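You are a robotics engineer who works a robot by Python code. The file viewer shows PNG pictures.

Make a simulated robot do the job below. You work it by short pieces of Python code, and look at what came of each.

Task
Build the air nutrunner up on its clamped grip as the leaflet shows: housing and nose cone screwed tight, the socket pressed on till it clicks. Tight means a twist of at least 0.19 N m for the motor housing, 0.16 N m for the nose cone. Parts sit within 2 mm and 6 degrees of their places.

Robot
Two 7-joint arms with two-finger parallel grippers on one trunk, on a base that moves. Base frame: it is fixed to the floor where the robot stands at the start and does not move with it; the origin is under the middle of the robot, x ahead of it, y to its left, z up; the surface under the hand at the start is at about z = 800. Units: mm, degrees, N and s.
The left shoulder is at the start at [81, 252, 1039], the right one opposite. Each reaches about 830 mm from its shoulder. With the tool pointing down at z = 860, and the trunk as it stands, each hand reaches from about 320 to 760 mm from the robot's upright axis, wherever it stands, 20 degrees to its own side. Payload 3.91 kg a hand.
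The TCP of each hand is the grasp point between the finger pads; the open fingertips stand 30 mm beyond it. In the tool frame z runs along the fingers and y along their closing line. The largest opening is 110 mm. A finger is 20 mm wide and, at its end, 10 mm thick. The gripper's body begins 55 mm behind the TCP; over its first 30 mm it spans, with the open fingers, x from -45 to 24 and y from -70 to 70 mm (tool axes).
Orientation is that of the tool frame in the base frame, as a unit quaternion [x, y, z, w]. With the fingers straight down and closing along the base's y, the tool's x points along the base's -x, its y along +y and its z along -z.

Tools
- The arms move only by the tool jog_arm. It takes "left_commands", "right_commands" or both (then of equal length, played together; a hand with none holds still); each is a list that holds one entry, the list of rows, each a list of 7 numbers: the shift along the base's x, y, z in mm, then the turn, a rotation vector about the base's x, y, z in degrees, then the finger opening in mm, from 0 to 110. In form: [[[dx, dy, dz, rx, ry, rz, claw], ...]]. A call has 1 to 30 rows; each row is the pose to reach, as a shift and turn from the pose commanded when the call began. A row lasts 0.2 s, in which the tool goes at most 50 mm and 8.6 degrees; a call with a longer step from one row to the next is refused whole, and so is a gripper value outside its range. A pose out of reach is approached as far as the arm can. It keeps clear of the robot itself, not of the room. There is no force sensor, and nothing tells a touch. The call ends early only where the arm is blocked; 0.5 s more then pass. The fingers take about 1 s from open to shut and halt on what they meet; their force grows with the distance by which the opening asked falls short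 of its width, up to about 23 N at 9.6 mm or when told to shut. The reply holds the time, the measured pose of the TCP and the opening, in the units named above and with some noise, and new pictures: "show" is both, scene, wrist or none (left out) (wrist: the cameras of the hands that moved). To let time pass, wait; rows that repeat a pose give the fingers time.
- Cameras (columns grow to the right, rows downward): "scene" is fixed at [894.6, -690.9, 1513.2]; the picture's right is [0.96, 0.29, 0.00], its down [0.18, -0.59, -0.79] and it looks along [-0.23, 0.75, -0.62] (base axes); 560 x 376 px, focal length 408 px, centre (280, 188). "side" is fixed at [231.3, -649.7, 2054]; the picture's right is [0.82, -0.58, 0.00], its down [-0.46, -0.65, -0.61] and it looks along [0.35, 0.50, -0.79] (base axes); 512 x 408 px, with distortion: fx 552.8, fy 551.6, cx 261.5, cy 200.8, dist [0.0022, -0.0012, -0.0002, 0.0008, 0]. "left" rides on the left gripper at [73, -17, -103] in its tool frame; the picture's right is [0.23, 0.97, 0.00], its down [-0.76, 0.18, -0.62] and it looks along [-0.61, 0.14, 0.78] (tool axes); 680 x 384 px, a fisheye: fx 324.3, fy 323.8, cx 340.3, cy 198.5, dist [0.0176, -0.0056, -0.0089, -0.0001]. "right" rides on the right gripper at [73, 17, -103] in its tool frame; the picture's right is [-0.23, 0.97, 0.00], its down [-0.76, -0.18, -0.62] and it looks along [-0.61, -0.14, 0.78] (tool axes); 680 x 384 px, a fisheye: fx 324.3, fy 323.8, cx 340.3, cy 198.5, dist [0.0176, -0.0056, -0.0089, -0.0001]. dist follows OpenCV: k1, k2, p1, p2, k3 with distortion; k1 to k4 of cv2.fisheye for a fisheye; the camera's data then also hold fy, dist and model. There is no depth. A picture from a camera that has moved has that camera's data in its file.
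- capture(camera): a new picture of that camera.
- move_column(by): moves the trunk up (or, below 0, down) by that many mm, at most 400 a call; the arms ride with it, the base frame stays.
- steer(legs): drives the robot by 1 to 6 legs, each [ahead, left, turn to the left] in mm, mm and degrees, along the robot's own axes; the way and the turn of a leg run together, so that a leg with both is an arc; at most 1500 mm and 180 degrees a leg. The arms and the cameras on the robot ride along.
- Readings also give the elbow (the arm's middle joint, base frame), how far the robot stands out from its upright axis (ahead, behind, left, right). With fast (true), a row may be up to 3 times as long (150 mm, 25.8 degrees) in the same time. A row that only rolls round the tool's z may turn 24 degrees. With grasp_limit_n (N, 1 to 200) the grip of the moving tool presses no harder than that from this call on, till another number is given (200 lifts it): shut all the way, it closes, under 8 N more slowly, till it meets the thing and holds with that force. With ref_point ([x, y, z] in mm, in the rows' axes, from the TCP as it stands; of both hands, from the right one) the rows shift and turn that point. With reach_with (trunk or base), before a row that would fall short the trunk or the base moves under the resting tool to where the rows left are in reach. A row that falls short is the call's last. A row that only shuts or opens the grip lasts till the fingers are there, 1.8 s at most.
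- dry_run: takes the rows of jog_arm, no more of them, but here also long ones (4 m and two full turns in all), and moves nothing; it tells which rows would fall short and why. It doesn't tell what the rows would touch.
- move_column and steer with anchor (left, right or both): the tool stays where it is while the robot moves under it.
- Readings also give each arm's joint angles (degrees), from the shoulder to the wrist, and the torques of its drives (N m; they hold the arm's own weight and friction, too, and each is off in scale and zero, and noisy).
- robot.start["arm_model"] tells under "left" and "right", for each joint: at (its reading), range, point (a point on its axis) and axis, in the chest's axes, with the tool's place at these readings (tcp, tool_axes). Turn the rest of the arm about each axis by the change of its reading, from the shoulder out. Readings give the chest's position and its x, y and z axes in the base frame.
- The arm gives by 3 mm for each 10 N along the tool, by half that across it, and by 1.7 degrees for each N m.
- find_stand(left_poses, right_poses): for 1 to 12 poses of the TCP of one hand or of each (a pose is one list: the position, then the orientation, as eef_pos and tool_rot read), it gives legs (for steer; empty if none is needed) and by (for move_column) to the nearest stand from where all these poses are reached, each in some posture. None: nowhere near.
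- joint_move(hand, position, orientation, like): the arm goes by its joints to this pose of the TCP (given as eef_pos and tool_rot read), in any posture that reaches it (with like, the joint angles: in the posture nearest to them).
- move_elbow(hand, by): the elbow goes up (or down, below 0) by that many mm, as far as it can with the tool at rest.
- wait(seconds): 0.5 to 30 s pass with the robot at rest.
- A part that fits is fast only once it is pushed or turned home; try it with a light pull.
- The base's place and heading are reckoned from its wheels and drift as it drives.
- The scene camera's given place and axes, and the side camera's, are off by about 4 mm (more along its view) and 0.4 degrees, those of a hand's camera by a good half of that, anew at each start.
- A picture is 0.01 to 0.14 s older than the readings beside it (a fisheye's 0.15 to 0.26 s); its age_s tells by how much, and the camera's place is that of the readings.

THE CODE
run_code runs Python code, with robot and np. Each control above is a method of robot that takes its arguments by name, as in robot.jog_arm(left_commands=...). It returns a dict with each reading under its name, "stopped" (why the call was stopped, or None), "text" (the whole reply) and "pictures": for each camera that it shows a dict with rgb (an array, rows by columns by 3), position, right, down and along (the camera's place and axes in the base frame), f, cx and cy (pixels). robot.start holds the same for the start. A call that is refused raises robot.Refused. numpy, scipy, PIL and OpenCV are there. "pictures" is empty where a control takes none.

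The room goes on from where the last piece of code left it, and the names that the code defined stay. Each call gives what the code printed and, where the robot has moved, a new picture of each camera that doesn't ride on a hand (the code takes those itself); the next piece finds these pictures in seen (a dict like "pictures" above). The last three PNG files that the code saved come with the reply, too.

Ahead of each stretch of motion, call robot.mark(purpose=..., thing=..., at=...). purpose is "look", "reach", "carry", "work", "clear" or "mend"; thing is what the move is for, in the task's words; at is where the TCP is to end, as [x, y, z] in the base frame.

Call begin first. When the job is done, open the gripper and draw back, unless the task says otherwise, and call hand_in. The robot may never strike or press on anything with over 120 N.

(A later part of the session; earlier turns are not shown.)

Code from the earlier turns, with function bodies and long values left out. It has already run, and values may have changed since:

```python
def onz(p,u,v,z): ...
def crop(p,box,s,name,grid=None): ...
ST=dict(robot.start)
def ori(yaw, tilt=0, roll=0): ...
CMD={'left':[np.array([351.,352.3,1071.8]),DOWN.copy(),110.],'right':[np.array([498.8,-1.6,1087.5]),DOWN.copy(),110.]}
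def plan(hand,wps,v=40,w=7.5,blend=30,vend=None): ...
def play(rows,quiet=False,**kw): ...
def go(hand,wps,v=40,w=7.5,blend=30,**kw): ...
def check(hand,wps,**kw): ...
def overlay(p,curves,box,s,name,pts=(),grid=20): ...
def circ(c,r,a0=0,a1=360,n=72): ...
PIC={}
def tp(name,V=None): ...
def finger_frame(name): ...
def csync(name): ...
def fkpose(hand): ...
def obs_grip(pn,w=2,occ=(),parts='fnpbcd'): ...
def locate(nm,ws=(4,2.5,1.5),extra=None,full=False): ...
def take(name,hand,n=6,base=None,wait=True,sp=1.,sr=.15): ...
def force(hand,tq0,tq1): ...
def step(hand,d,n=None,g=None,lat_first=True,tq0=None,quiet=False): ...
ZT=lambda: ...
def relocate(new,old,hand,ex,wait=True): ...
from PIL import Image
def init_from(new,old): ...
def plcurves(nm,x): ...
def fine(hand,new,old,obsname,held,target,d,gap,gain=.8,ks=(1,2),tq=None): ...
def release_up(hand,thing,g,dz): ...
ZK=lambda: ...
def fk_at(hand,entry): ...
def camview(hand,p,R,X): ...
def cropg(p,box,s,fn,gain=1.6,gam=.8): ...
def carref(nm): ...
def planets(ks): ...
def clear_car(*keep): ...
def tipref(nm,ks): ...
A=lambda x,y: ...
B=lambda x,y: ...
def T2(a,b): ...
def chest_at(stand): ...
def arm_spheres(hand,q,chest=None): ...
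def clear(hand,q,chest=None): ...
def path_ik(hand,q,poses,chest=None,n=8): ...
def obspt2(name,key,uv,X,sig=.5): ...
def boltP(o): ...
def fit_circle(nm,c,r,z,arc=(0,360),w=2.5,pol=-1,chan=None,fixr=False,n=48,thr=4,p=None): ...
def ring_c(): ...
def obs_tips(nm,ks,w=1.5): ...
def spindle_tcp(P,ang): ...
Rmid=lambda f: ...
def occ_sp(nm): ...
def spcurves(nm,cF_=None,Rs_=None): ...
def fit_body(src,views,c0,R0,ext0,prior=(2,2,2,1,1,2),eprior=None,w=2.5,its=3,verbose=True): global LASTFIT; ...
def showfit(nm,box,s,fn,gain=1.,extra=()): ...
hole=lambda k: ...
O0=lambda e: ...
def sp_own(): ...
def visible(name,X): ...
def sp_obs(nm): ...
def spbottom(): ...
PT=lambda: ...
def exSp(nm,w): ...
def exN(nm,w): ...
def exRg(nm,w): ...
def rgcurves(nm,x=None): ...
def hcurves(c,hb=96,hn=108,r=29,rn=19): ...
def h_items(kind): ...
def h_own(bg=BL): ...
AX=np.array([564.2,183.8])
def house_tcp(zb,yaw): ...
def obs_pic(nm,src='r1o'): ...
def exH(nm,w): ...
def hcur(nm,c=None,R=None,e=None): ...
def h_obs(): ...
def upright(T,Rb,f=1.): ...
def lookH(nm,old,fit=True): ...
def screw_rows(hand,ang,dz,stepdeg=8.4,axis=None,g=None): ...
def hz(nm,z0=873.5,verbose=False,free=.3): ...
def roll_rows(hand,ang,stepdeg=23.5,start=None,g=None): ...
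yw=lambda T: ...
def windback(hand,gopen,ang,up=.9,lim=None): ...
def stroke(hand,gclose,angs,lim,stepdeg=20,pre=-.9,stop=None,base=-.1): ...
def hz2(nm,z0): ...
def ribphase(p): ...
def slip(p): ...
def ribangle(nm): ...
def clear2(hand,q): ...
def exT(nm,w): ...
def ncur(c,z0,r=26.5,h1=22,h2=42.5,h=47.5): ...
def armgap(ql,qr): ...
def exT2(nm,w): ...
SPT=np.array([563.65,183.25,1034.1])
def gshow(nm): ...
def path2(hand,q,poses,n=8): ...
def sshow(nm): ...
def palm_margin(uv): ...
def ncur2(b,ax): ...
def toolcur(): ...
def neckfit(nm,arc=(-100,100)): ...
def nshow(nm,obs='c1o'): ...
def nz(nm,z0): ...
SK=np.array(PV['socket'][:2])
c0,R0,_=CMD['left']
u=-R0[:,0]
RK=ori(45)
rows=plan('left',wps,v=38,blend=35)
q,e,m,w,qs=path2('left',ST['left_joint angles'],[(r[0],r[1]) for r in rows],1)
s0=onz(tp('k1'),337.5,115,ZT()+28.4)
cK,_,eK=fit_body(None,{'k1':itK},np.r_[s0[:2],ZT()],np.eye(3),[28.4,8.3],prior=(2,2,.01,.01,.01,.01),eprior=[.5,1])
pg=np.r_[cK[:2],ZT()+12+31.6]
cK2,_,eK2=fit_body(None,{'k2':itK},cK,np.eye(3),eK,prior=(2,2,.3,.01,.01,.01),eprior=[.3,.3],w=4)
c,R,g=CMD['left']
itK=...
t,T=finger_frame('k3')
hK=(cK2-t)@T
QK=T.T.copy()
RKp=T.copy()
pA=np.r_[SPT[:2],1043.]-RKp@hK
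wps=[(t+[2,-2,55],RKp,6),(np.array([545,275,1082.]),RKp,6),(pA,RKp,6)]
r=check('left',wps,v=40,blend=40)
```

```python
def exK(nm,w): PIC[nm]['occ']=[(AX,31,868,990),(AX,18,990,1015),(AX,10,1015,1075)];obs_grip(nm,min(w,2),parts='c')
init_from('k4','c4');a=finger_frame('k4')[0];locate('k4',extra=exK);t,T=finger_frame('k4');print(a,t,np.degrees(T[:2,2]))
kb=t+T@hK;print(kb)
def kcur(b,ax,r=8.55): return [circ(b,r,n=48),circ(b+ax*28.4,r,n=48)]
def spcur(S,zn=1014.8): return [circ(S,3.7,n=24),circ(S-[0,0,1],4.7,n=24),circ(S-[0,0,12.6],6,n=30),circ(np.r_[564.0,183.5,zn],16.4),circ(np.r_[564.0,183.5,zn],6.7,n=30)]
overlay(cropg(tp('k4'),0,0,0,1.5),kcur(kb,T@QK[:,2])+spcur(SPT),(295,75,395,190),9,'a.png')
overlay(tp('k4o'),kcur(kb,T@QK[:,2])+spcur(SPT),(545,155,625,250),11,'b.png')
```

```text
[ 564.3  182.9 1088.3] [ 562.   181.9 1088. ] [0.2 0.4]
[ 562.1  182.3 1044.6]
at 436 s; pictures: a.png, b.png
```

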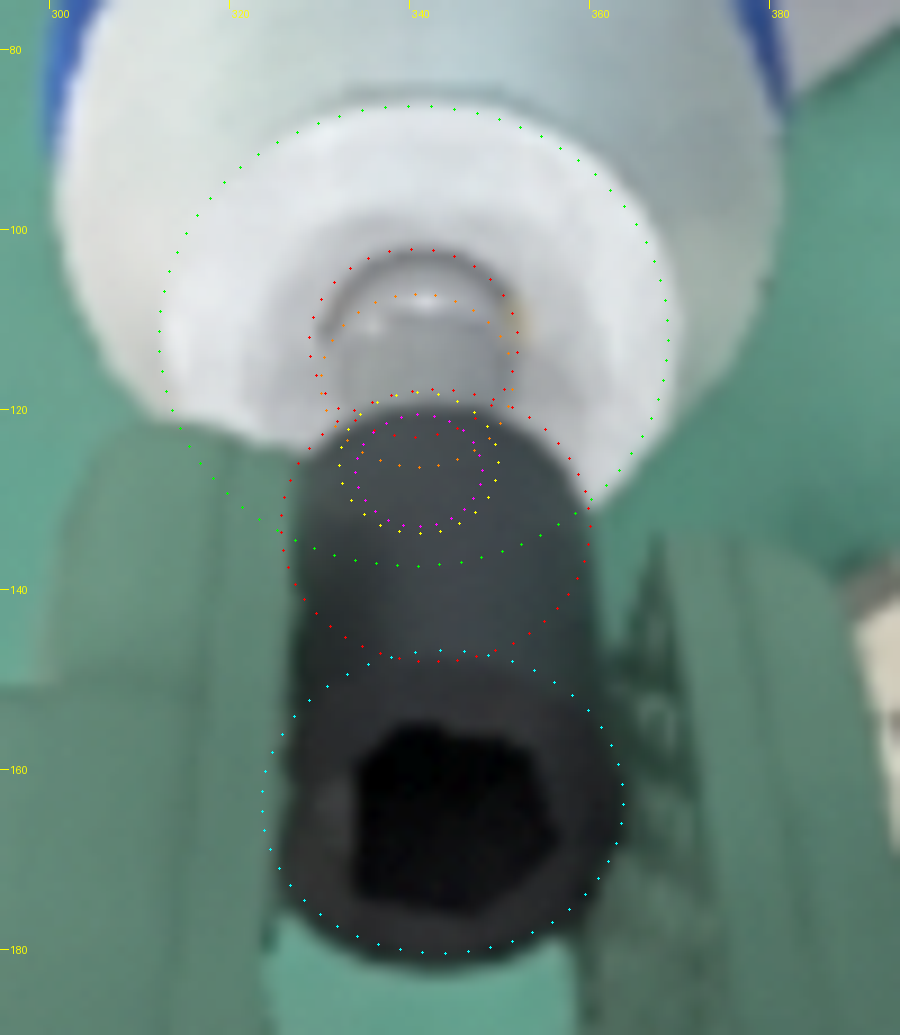

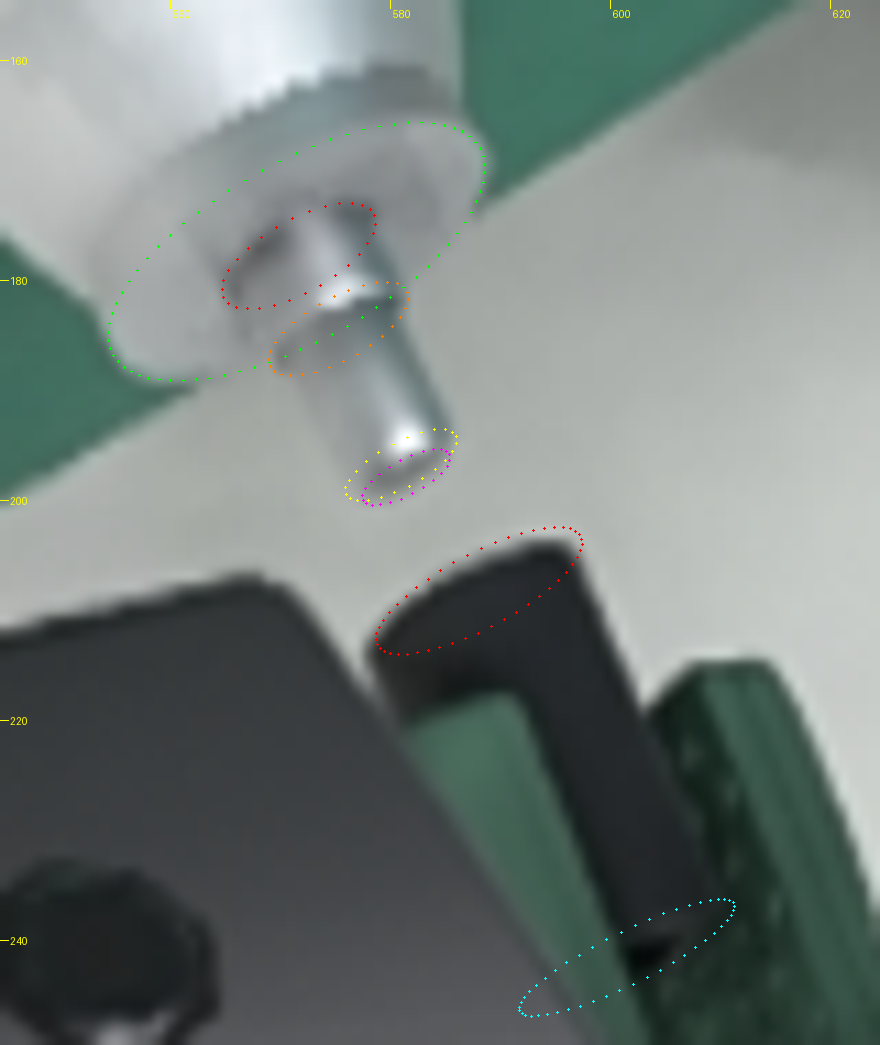

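```python
PIC['k4']['novis']=True
def align(nm,arcs,z=1014.8,c=(564.0,183.5)):
    it=[('c',O0,lambda e:16.4,a,dict(**kw)) for a,kw in arcs]
    p,_,_=fit_body(None,{nm:it},np.r_[c,z],np.eye(3),[0.],prior=(1,1,1,.01,.01,.01),eprior=[.01],w=2);return p-np.r_[c,z]
d1=align('k4',[((-100,110),dict(pol=-1,thr=2))]);print(d1)
d2=align('k4o',[((100,150),dict(pol=-1,thr=1.5)),((210,265),dict(thr=1.5)),((-50,50),dict(pol=-1,thr=1.5))]);print(d2)
showfit('k4o',(545,155,625,250),11,'c.png')
itKs=[('c',lambda e:(0,0,e[0]),lambda e:e[1],(135,225),dict(chan=(0,1,0),thr=1.5)),('c',O0,lambda e:e[1],(-50,75),dict(pol=1,thr=2))]
itKo=[('c',O0,lambda e:e[1],(-80,80),dict(pol=1)),('s',lambda e:e[1],1.5,13,1,dict(pol=1)),('s',lambda e:e[1],1.5,13,-1,dict(pol=1)),('s',lambda e:e[1],1,4,1,dict(pol=1))]
hK2,QK2,eK3=fit_body('k4',{'k4':itKs,'k4o':itKo},hK,QK,[28.4,8.4],prior=(1,.3,1.5,.7,.7,.01),eprior=[.7,.3]);t,T=finger_frame('k4');kb=t+T@hK2;print(hK2,kb,T@QK2[:,2])
showfit('k4',(305,95,385,190),10,'a.png',1.5);showfit('k4o',(565,185,625,250),14,'b.png')
```

```text
body d [-0.64, 0.08, 0.16, -0.0, -0.0, 0.0] ext [0.0] sd [0.15, 0.26, 0.8, 0.01, 0.01, 0.01, 0.01] [('k4', 47, -0.03)]
[-0.6  0.1  0.2]
body d [-0.19, -0.7, 0.03, 0.0, 0.0, -0.0] ext [0.0] sd [0.14, 1.17, 0.51, 0.01, 0.01, 0.01, 0.01] [('k4o', 10, -0.02), ('k4o', 11, -0.06), ('k4o', 14, -0.08)]
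[-0.2 -0.7  0. ]
body d [0.78, 0.33, 0.25, -1.32, 0.12, -0.0] ext [28.38, 8.71] sd [0.08, 0.14, 0.15, 0.99, 0.51, 0.01, 0.41, 0.07] [('k4', 10, -0.01), ('k4', 13, -0.0), ('k4o', 18, -0.01), ('k4o', 3, -0.06), ('k4o', 14, 0.03), ('k4o', 14, -0.05)]
[-0.8 -0.2 43.1] [ 562.9  182.6 1044.9] [0. 0. 1.]
at 436 s; pictures: c.png, a.png, b.png
```

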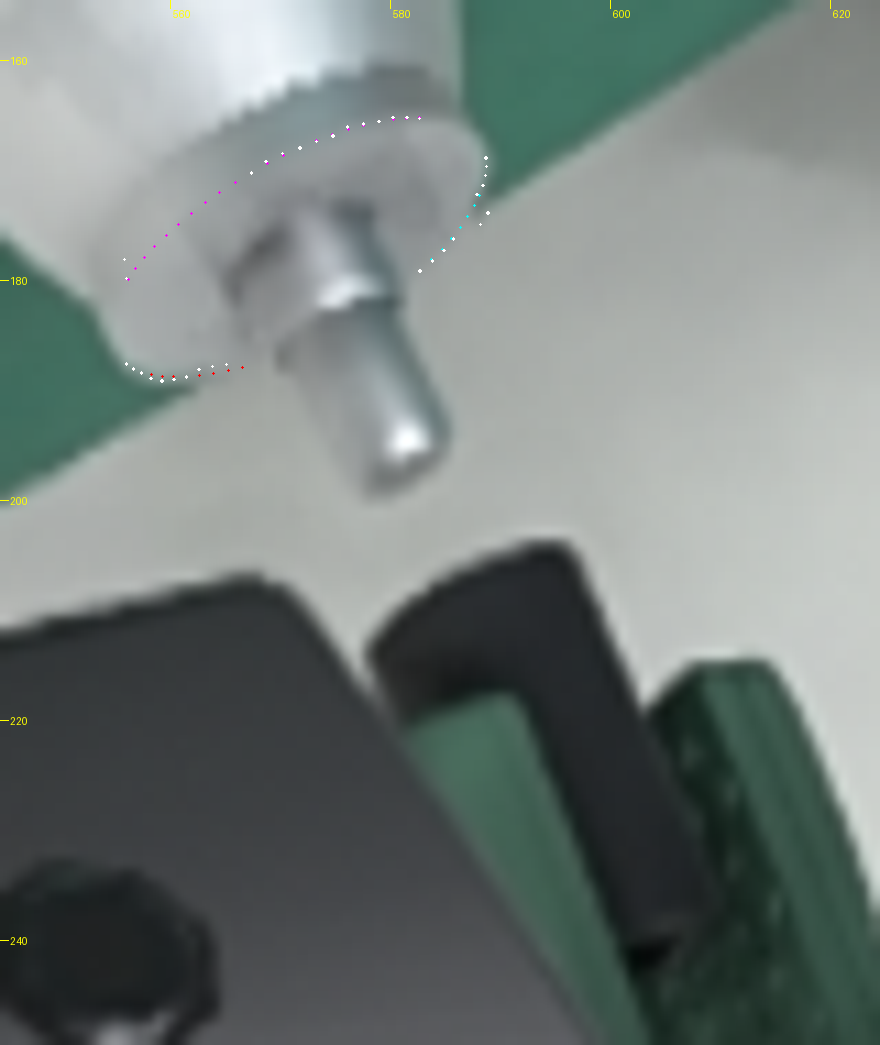

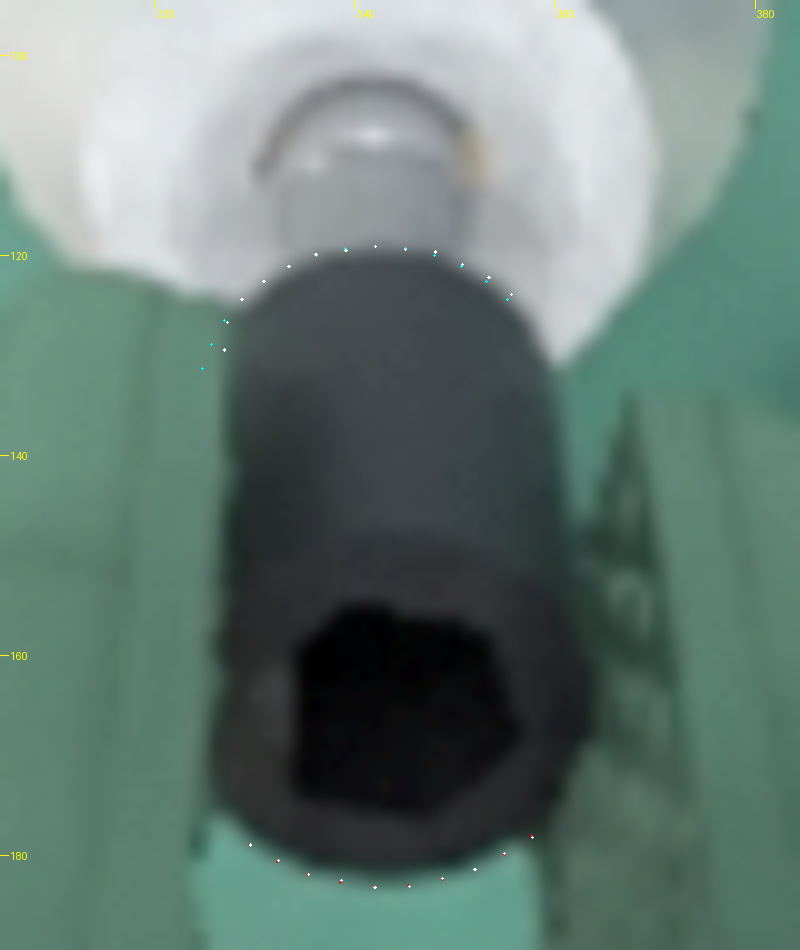

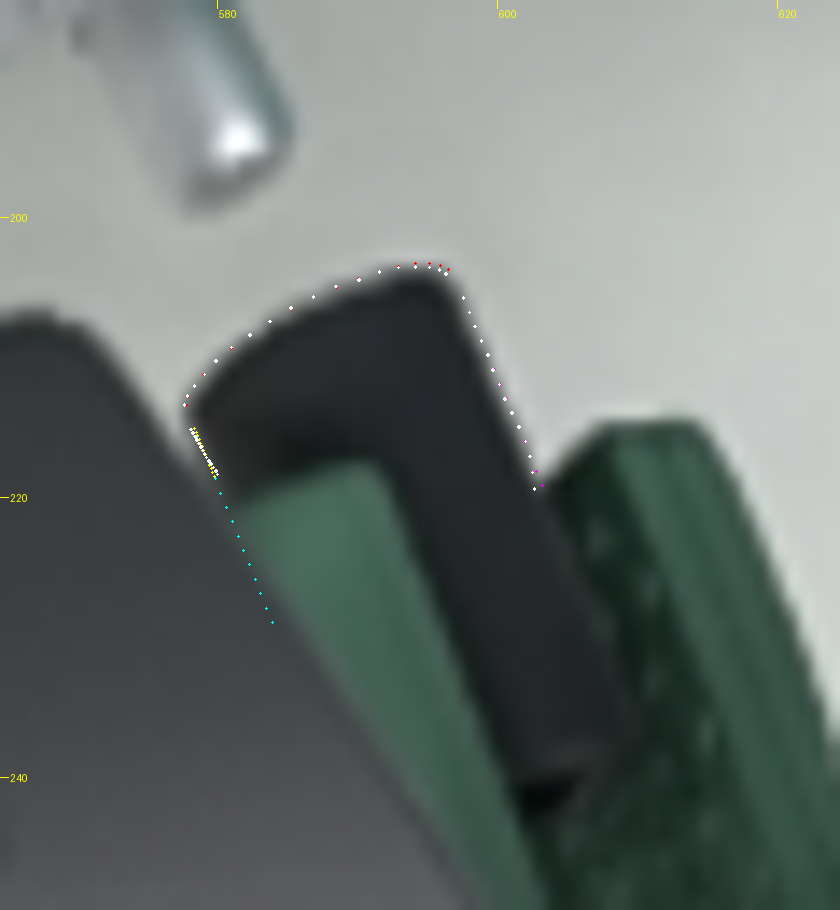

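```python
csync('k4');tq0=np.array(ST['left_joint torques'])
step('left',[.7,.7,-8.6],n=3,tq0=tq0)
relocate('k5','k4','left',exK);obs_pic('k5o','c1o')
def kshow(nm,fit=True):
    PIC[nm]['novis']=True
    d1=align(nm,[((-100,110),dict(pol=-1,thr=2))]);t,T=finger_frame(nm)
    h,Q=hK2,QK2
    if fit: h,Q,_=fit_body(nm,{nm:itKs,nm+'o':itKo},hK2,QK2,eK3,prior=(.5,.3,.7,.7,.7,.01),eprior=[.1,.1])
    kb=t+T@h;print('socket bottom',kb.round(2).tolist(),'axis',np.degrees((T@Q)[:2,2]).round(1),'own-view nose centre',(d1+[564,183.5,1014.8]).round(2).tolist())
    overlay(cropg(tp(nm),0,0,0,1.4),kcur(kb,T@Q[:,2])+spcur(SPT+[d1[0]+.3,d1[1]+.15,0]),(295,80,395,190),9,'a.png')
    overlay(tp(nm+'o'),kcur(kb,T@Q[:,2])[:1]+spcur(SPT+[.2,0,0])[:3],(550,160,620,240),12,'b.png');return kb
kb=kshow('k5')
```

```text
asked [0.7, 0.7, -8.6] moved [1.08, 0.31, -9.39] force [1.1 0.7 0.7]
vision [ 1.72  0.92 -9.44] fk [ 1.08  0.31 -9.39] read [ 0.1  0.  -8.6] cam [ 2.9  1.4 -8.8] cmd [-0.89 -0.38 -6.98]
body d [-0.19, 0.51, 0.07, -0.0, 0.0, 0.0] ext [0.0] sd [0.14, 0.26, 0.78, 0.01, 0.01, 0.01, 0.01] [('k5', 43, 0.0)]
body d [-0.26, 0.24, 0.11, 1.17, 0.1, -0.0] ext [28.37, 8.9] sd [0.07, 0.15, 0.15, 0.7, 0.38, 0.01, 0.1, 0.06] [('k5', 10, 0.03), ('k5', 14, 0.05), ('k5o', 19, -0.01), ('k5o', 14, -0.14), ('k5o', 10, -0.03)]
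socket bottom [564.22, 183.69, 1035.53] axis [0.3 0.1] own-view nose centre [563.81, 184.01, 1014.87]
at 437 s; pictures: scene, side, a.png, b.png
```

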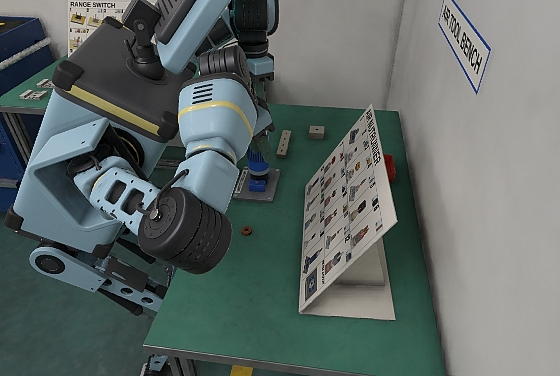

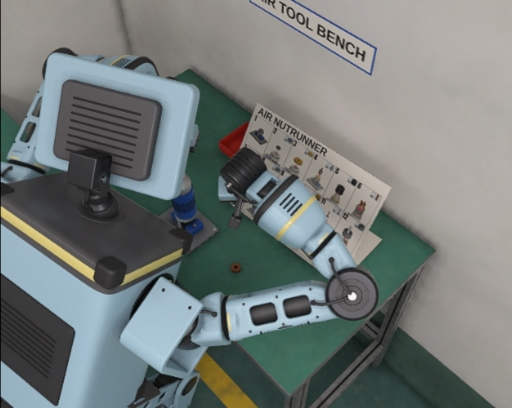

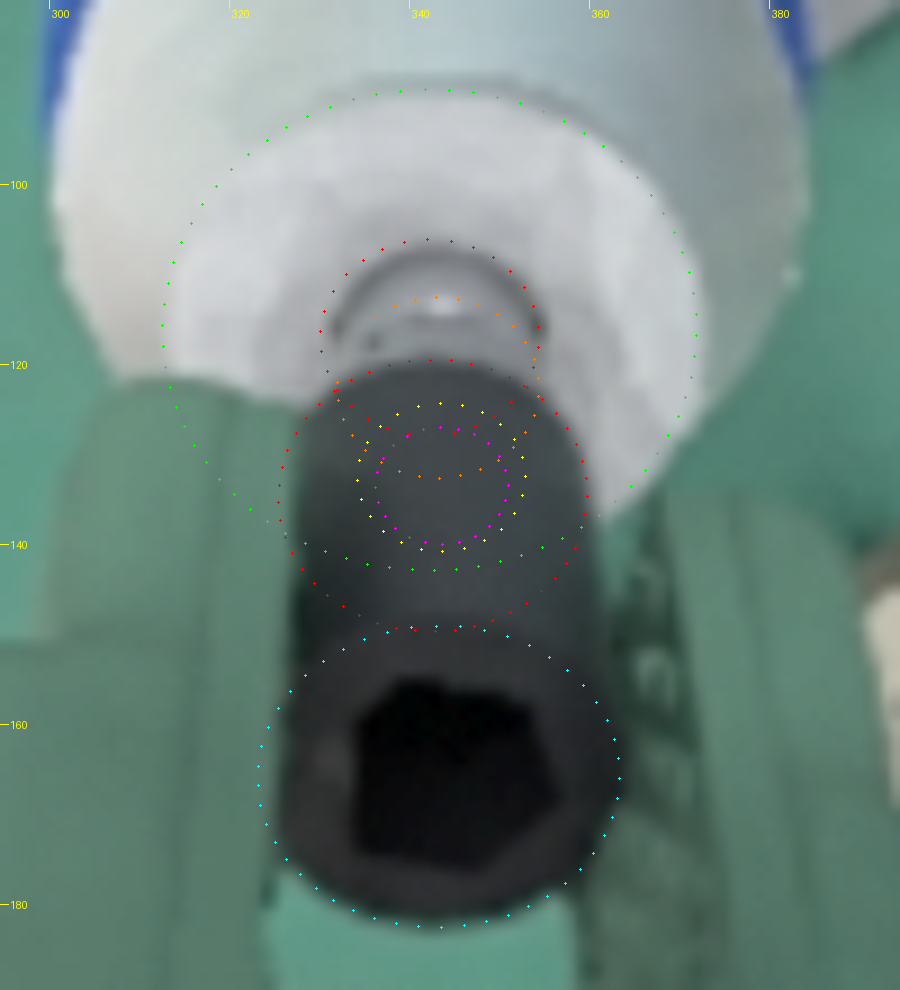

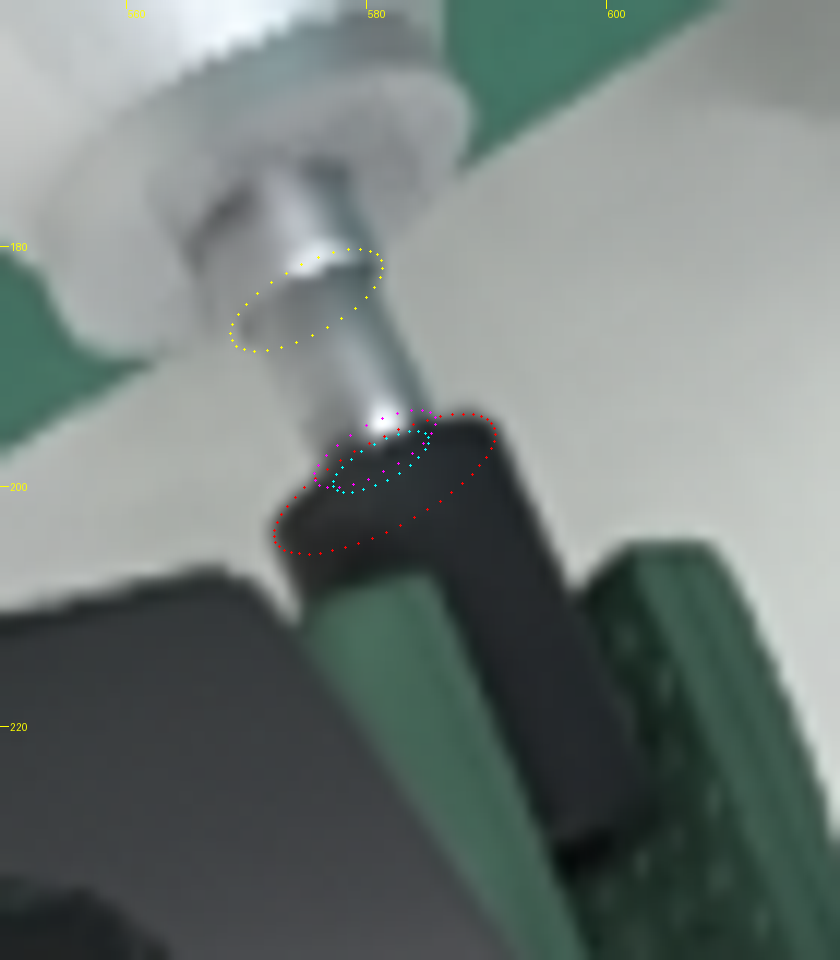

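```python
csync('k5');tq0=np.array(ST['left_joint torques']);z0=fkpose('left')[0][2]
m,F=step('left',[-.2,.1,-5.5],n=3,tq0=tq0)
if F[2]<2.5 and m[2]<-4.3:
    m,F=step('left',[0,0,-4.5],n=2,tq0=tq0)
print('down',fkpose('left')[0][2]-z0)
relocate('k6','k5','left',exK);obs_pic('k6o','c1o');kb=kshow('k6');print(force('left',tq0,np.array(ST['left_joint torques'])))
```

```text
asked [-0.2, 0.1, -5.5] moved [-0.72, -0.15, -4.63] force [ 0.4 -0.8  2.9]
down -4.634173704795558
vision [-0.17 -0.53 -4.95] fk [-0.72 -0.16 -4.63] read [-0.9  0.7 -5.5] cam [-0.6 -0.9 -6.6] cmd [ 0.82  0.32 -6.34]
body d [0.14, -0.11, 0.56, -0.0, 0.0, 0.0] ext [0.0] sd [0.16, 0.32, 0.94, 0.01, 0.01, 0.01, 0.01] [('k6', 38, -0.05)]
body d [-0.68, 0.1, 0.53, 1.71, 0.49, 0.0] ext [28.4, 8.96] sd [0.09, 0.16, 0.17, 0.72, 0.48, 0.01, 0.11, 0.07] [('k6', 10, -0.04), ('k6', 15, 0.18), ('k6o', 19, 0.03), ('k6o', 13, -0.07), ('k6o', 6, 0.02)]
socket bottom [563.55, 183.11, 1031.01] axis [ 0.8 -0.5] own-view nose centre [564.14, 183.39, 1015.36]
[ 1.3 -0.6  1.9]
at 439 s; pictures: scene, side, a.png, b.png
```

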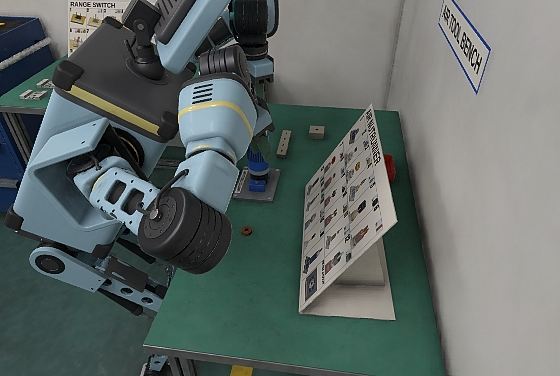

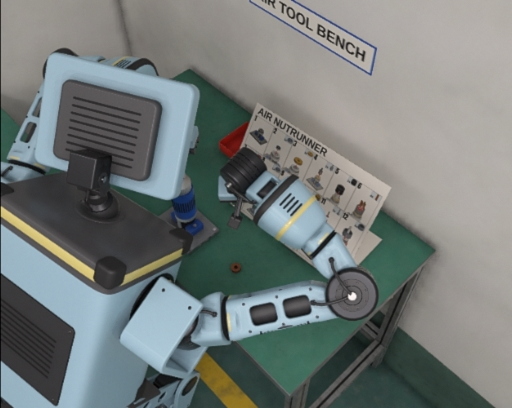

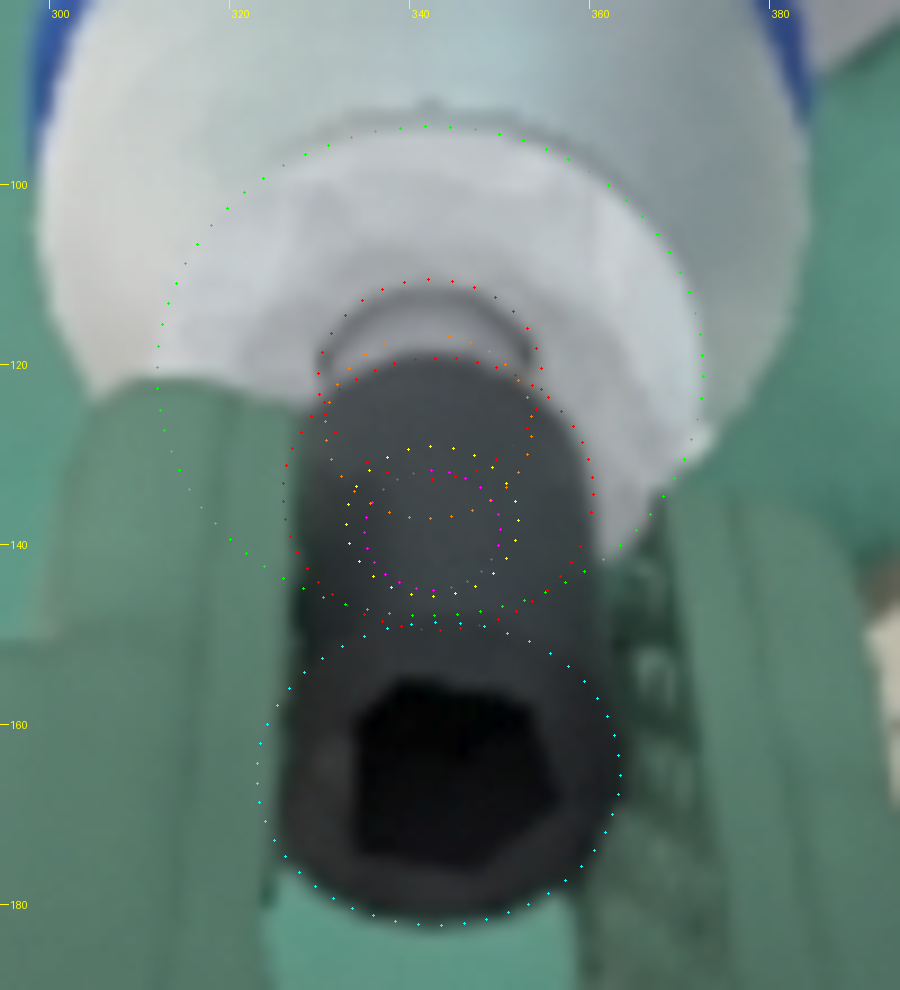

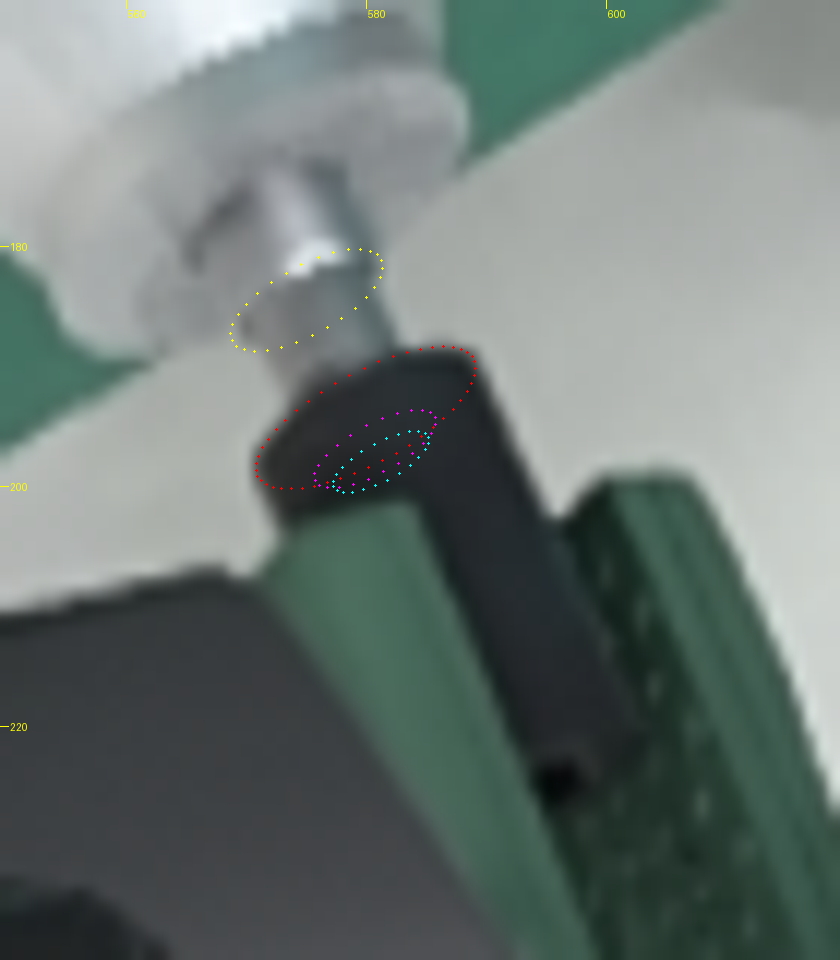

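```python
robot.mark(purpose='work',thing='socket: press it on till it clicks',at=(CMD['left'][0]-[0,0,11]).round(1).tolist())
for dz in (-5.5,-3.5,-2.5):
    m,F=step('left',[.15,.1,dz] if dz<-5 else [0,0,dz],n=2,tq0=tq0);print('   down',round(fkpose('left')[0][2]-z0,2))
    if F[2]>9: break
relocate('k7','k6','left',exK);obs_pic('k7o','c1o');kb=kshow('k7');print(force('left',tq0,np.array(ST['left_joint torques'])))
```

```text
asked [0.15, 0.1, -5.5] moved [-0.29, 0.79, -4.09] force [ 1.8 -1.3  6.9]
   down -8.72
asked [0.0, 0.0, -3.5] moved [-0.15, -0.63, -1.48] force [ 0.8 -1.5 11.9]
   down -10.2
vision [-0.67 -0.2  -5.02] fk [-0.42  0.14 -5.56] read [ 0.8  0.3 -3.4] cam [-1.1 -0.7 -4.7] cmd [ 0.15  0.1  -9.  ]
body d [-0.2, -0.46, 0.81, 0.0, 0.0, -0.0] ext [0.0] sd [0.24, 0.61, 1.59, 0.01, 0.01, 0.01, 0.01] [('k7', 28, -0.01)]
body d [0.0, 0.17, 0.26, 1.11, -0.47, -0.0] ext [28.34, 8.86] sd [0.12, 0.18, 0.17, 0.83, 0.54, 0.01, 0.12, 0.09] [('k7', 10, 0.09), ('k7', 13, -0.02), ('k7o', 15, 0.05), ('k7o', 14, -0.05), ('k7o', 5, -0.22)]
socket bottom [563.74, 182.97, 1025.71] axis [-0.4  0.1] own-view nose centre [563.8, 183.04, 1015.61]
[ 0.6 -1.  11.8]
at 441 s; pictures: scene, side, a.png, b.png
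```

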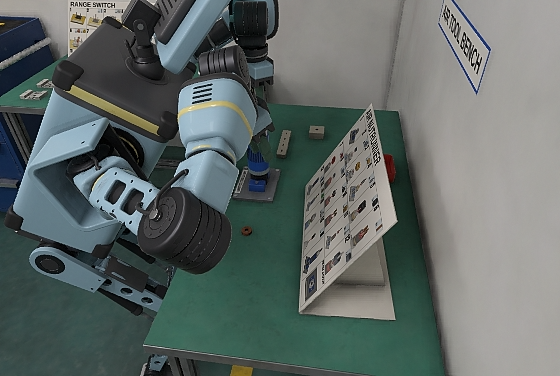

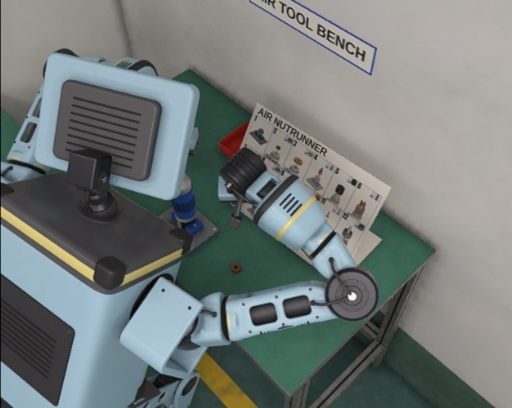

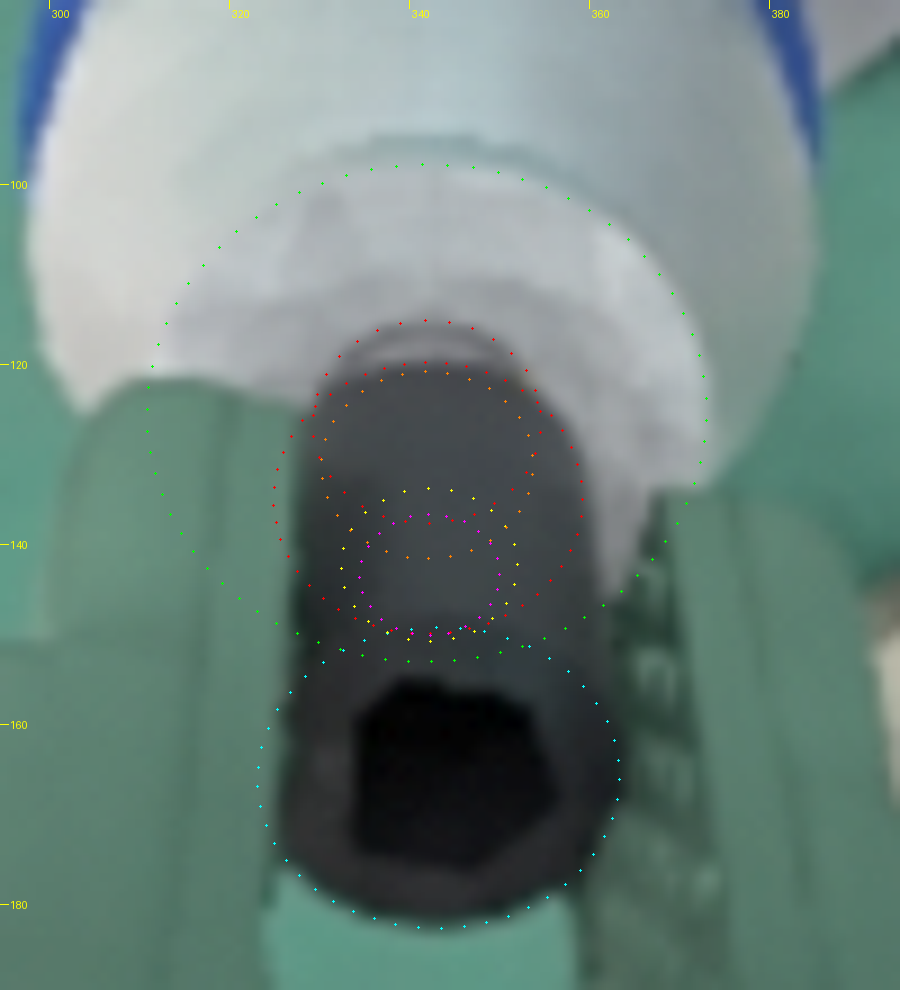

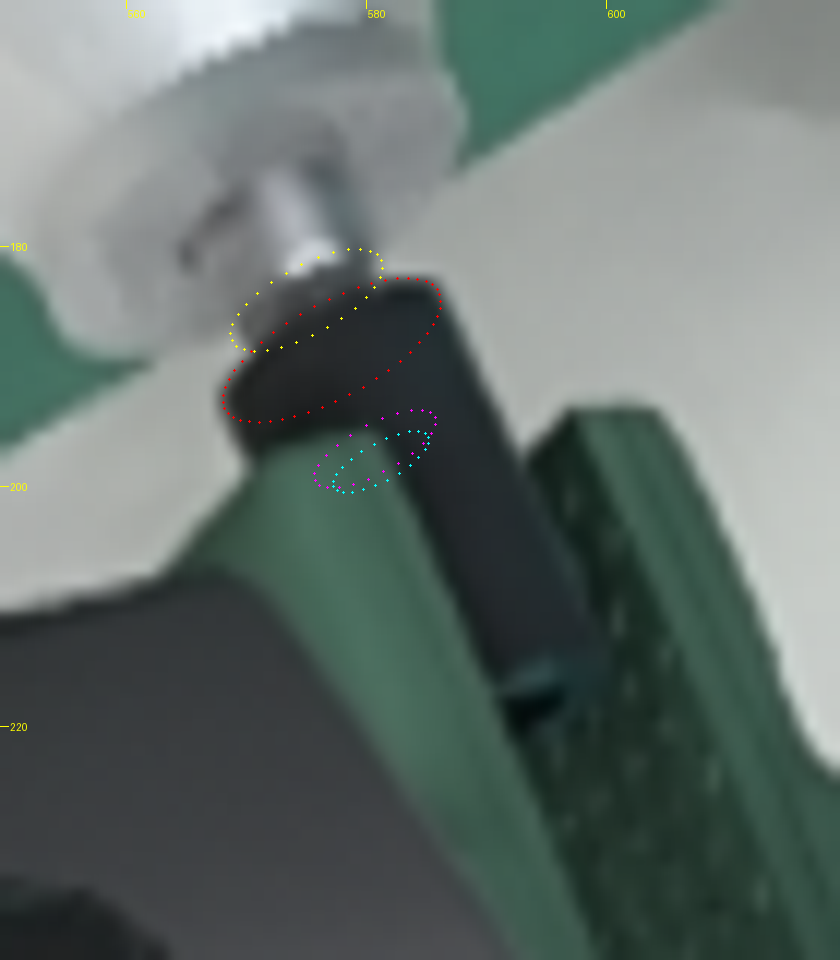

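```python
Fp=11.8
for dz in (-3.,-3.):
    m,F=step('left',[0,0,dz],n=2,tq0=tq0);print('   down',round(fkpose('left')[0][2]-z0,2))
    if F[2]>24 or fkpose('left')[0][2]-z0<-14.3: break
relocate('k8','k7','left',exK);obs_pic('k8o','c1o');kb=kshow('k8');print(force('left',tq0,np.array(ST['left_joint torques'])))
```

```text
asked [0.0, 0.0, -3.0] moved [0.01, 0.25, -2.26] force [ 2.  -1.6 10.9]
   down -12.45
asked [0.0, 0.0, -3.0] moved [-0.03, -0.38, -2.38] force [ 0.6 -0.6 13.3]
   down -14.83
vision [-0.01  0.63 -4.89] fk [ 0.16  0.45 -4.46] read [-0.1 -1.1 -6.9] cam [-0.3  1.5 -5.2] cmd [ 0.  0. -6.]
body d [-0.22, 0.43, -0.02, -0.0, -0.0, 0.0] ext [0.0] sd [0.15, 0.45, 0.94, 0.01, 0.01, 0.01, 0.01] [('k8', 20, 0.0)]
body d [0.04, 0.17, -0.19, 0.16, -0.06, 0.0] ext [28.36, 8.82] sd [0.13, 0.16, 0.15, 0.59, 0.52, 0.01, 0.1, 0.09] [('k8', 10, -0.0), ('k8', 14, -0.07), ('k8o', 19, 0.04), ('k8o', 14, 0.02), ('k8o', 6, -0.44)]
socket bottom [563.76, 183.49, 1020.37] axis [0.1 1.2] own-view nose centre [563.78, 183.93, 1014.78]
[ 1.6 -1.1 12.9]
at 443 s; pictures: scene, side, a.png, b.png
```

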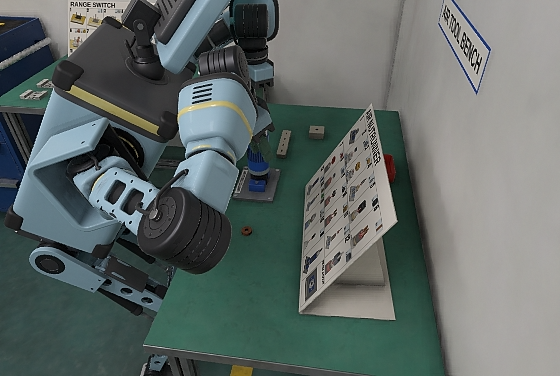

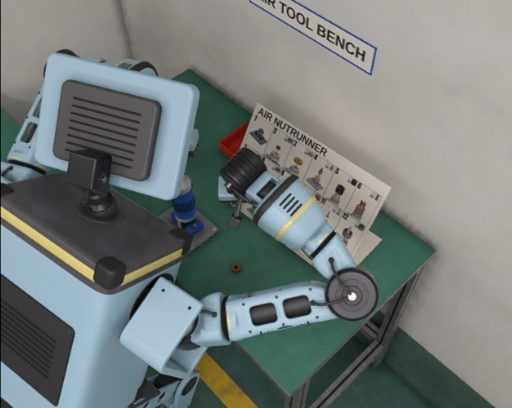

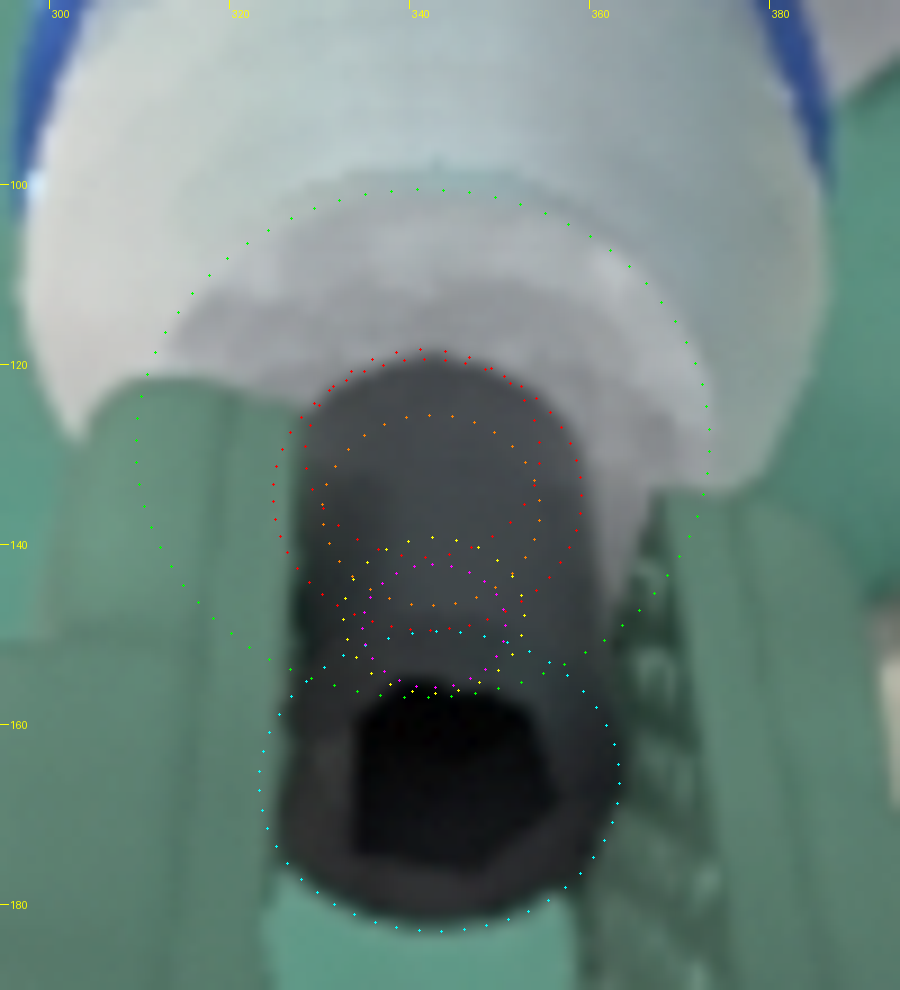

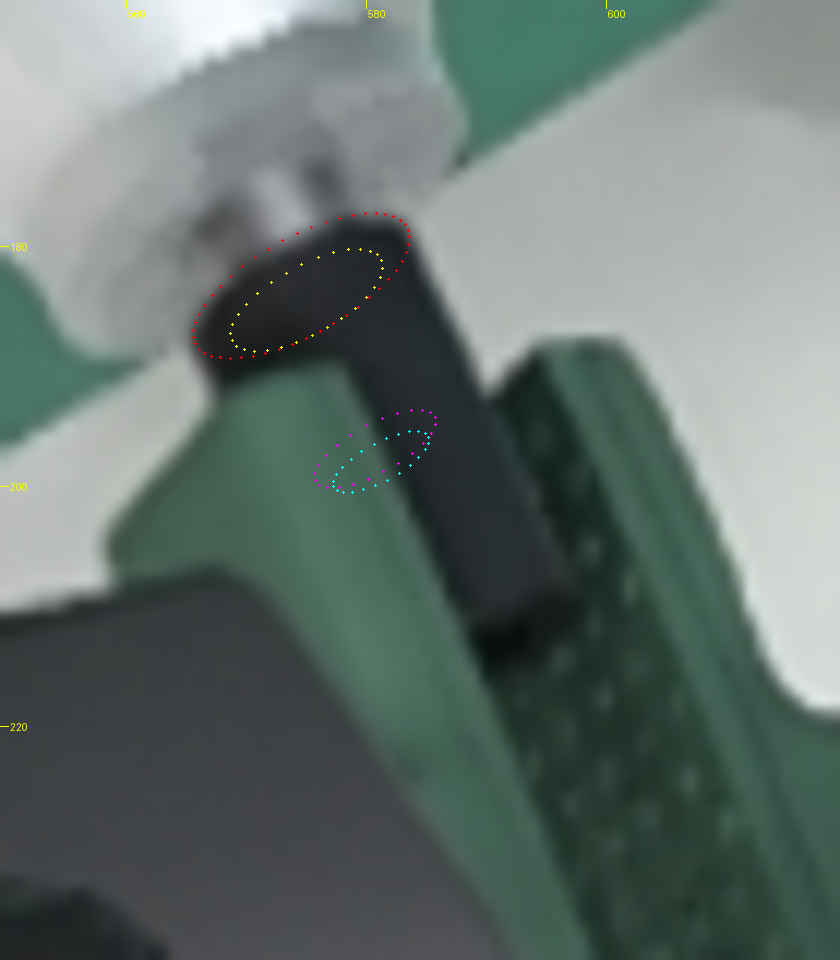

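```python
m,F=step('left',[0,0,-3.],n=2,tq0=tq0);print('   down',round(fkpose('left')[0][2]-z0,2))
relocate('k9','k8','left',exK);obs_pic('k9o','c1o');kb=kshow('k9');print(force('left',tq0,np.array(ST['left_joint torques'])),CMD['left'][0],finger_frame('k9')[0])
```

```text
asked [0.0, 0.0, -3.0] moved [-0.42, -0.62, -2.77] force [ 1.9 -0.5 16. ]
   down -17.43
vision [-0.62 -0.42 -2.84] fk [-0.42 -0.62 -2.77] read [-1.8  0.8 -0.2] cam [-0.3 -1.7 -2.5] cmd [ 0.  0. -3.]
body d [-0.35, -0.05, 0.03, 0.0, 0.0, 0.0] ext [0.0] sd [0.17, 0.46, 0.92, 0.01, 0.01, 0.01, 0.01] [('k9', 21, -0.05)]
body d [-0.08, 0.13, 2.46, -0.35, 0.75, 0.0] ext [28.38, 8.56] sd [0.19, 0.16, 0.17, 0.76, 0.81, 0.01, 0.1, 0.12] [('k9', 10, -0.01), ('k9', 15, -0.05), ('k9o', 18, 0.06), ('k9o', 13, 0.15)]
socket bottom [563.17, 183.09, 1020.17] axis [0.6 1.7] own-view nose centre [563.65, 183.45, 1014.83]
[ 3.  -0.4 16.2] [ 563.7  183.1 1055. ] [ 562.3  182.3 1060.8]
at 444 s; pictures: scene, side, a.png, b.png
```

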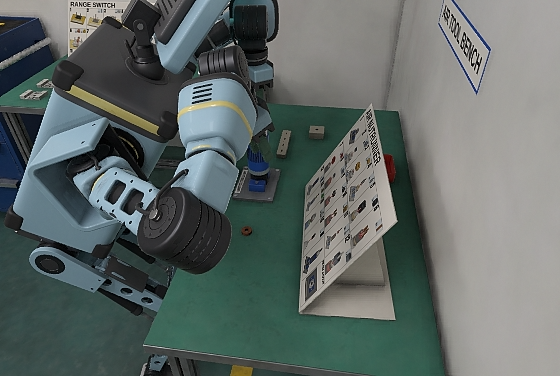

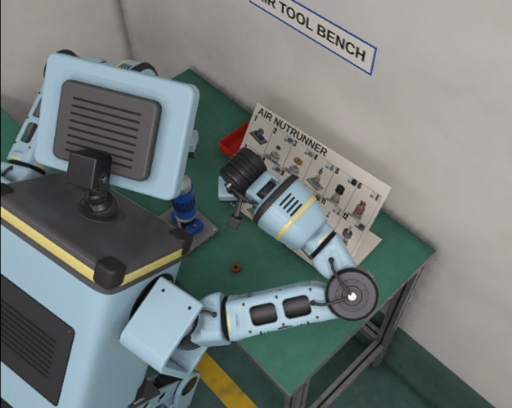

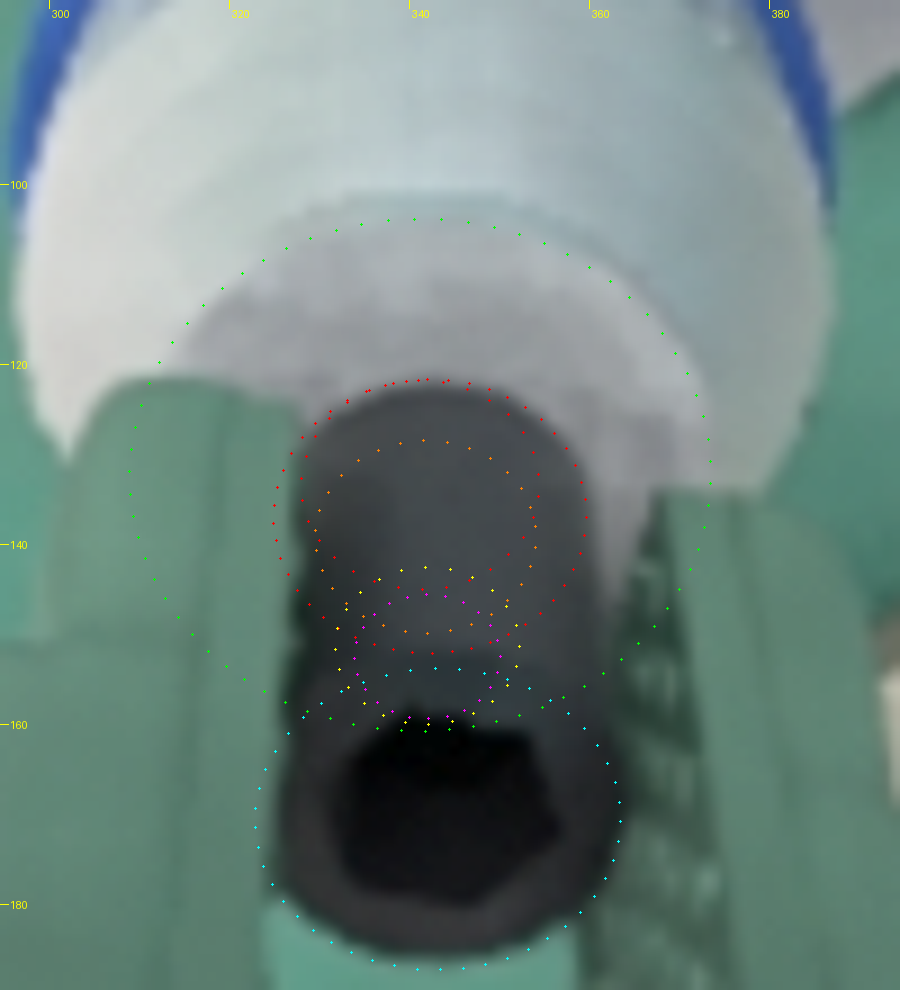

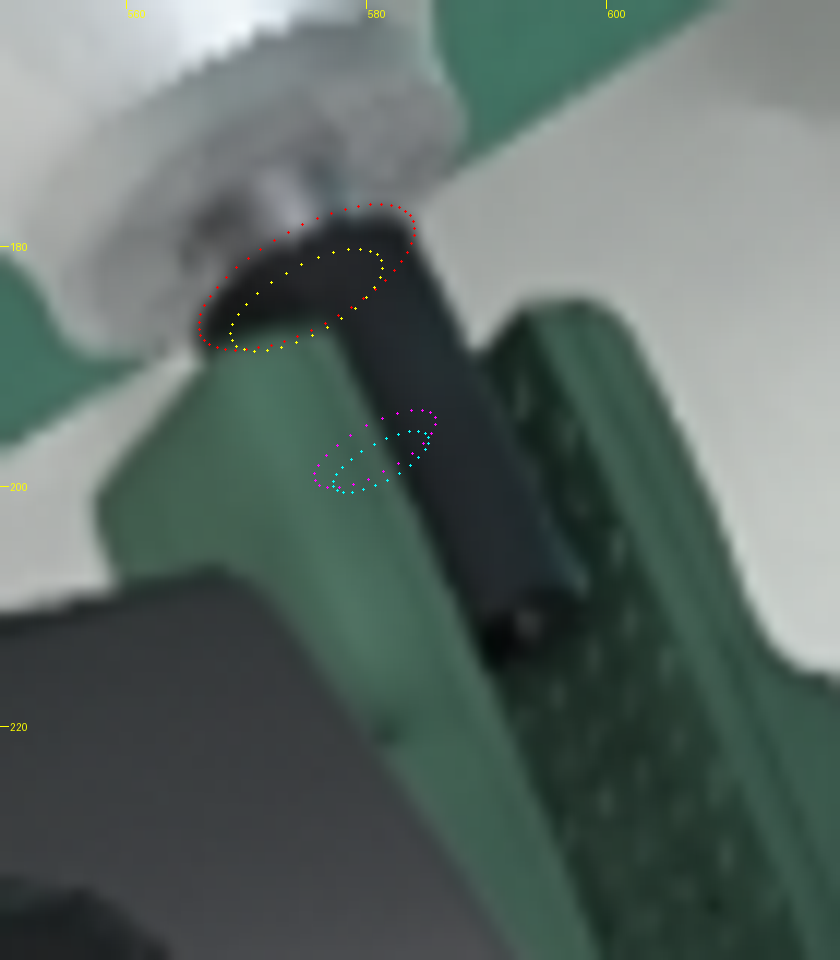

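```python
robot.mark(purpose='work',thing='socket: light pull to check the fit',at=(CMD['left'][0]+[0,0,7.5]).round(1).tolist())
m,F=step('left',[0,0,7.5],n=3,tq0=tq0);print('   down',round(fkpose('left')[0][2]-z0,2))
relocate('k10','k9','left',exK);obs_pic('k10o','c1o');hK2=hK2-[0,0,2.5];kb=kshow('k10');print(force('left',tq0,np.array(ST['left_joint torques'])),CMD['left'][0],finger_frame('k10')[0])
```

```text
asked [0.0, 0.0, 7.5] moved [0.06, 0.49, -0.12] force [ 1.4  1.1 -1.2]
   down -17.54
vision [ 0.54 -0.1   0.71] fk [-0.04  0.41  0.01] read [ 1.4  0.1 -0.9] cam [0.8 1.5 1.3] cmd [0.  0.  7.5]
body d [-0.11, 0.22, -0.09, -0.0, -0.0, 0.0] ext [0.0] sd [0.15, 0.43, 0.93, 0.01, 0.01, 0.01, 0.01] [('k10', 25, -0.02)]
body d [-0.56, 0.29, -0.06, 0.18, 1.59, 0.0] ext [28.39, 8.72] sd [0.14, 0.14, 0.15, 0.56, 0.64, 0.01, 0.1, 0.07] [('k10', 10, -0.06), ('k10', 15, 0.11), ('k10o', 18, 0.03), ('k10o', 14, -0.12)]
socket bottom [562.95, 183.18, 1020.87] axis [1.9 1. ] own-view nose centre [563.89, 183.72, 1014.71]
[ 2.3 -0.5 -1.9] [ 563.7  183.1 1062.5] [ 562.8  182.2 1061.5]
at 445 s; pictures: scene, side, a.png, b.png
```

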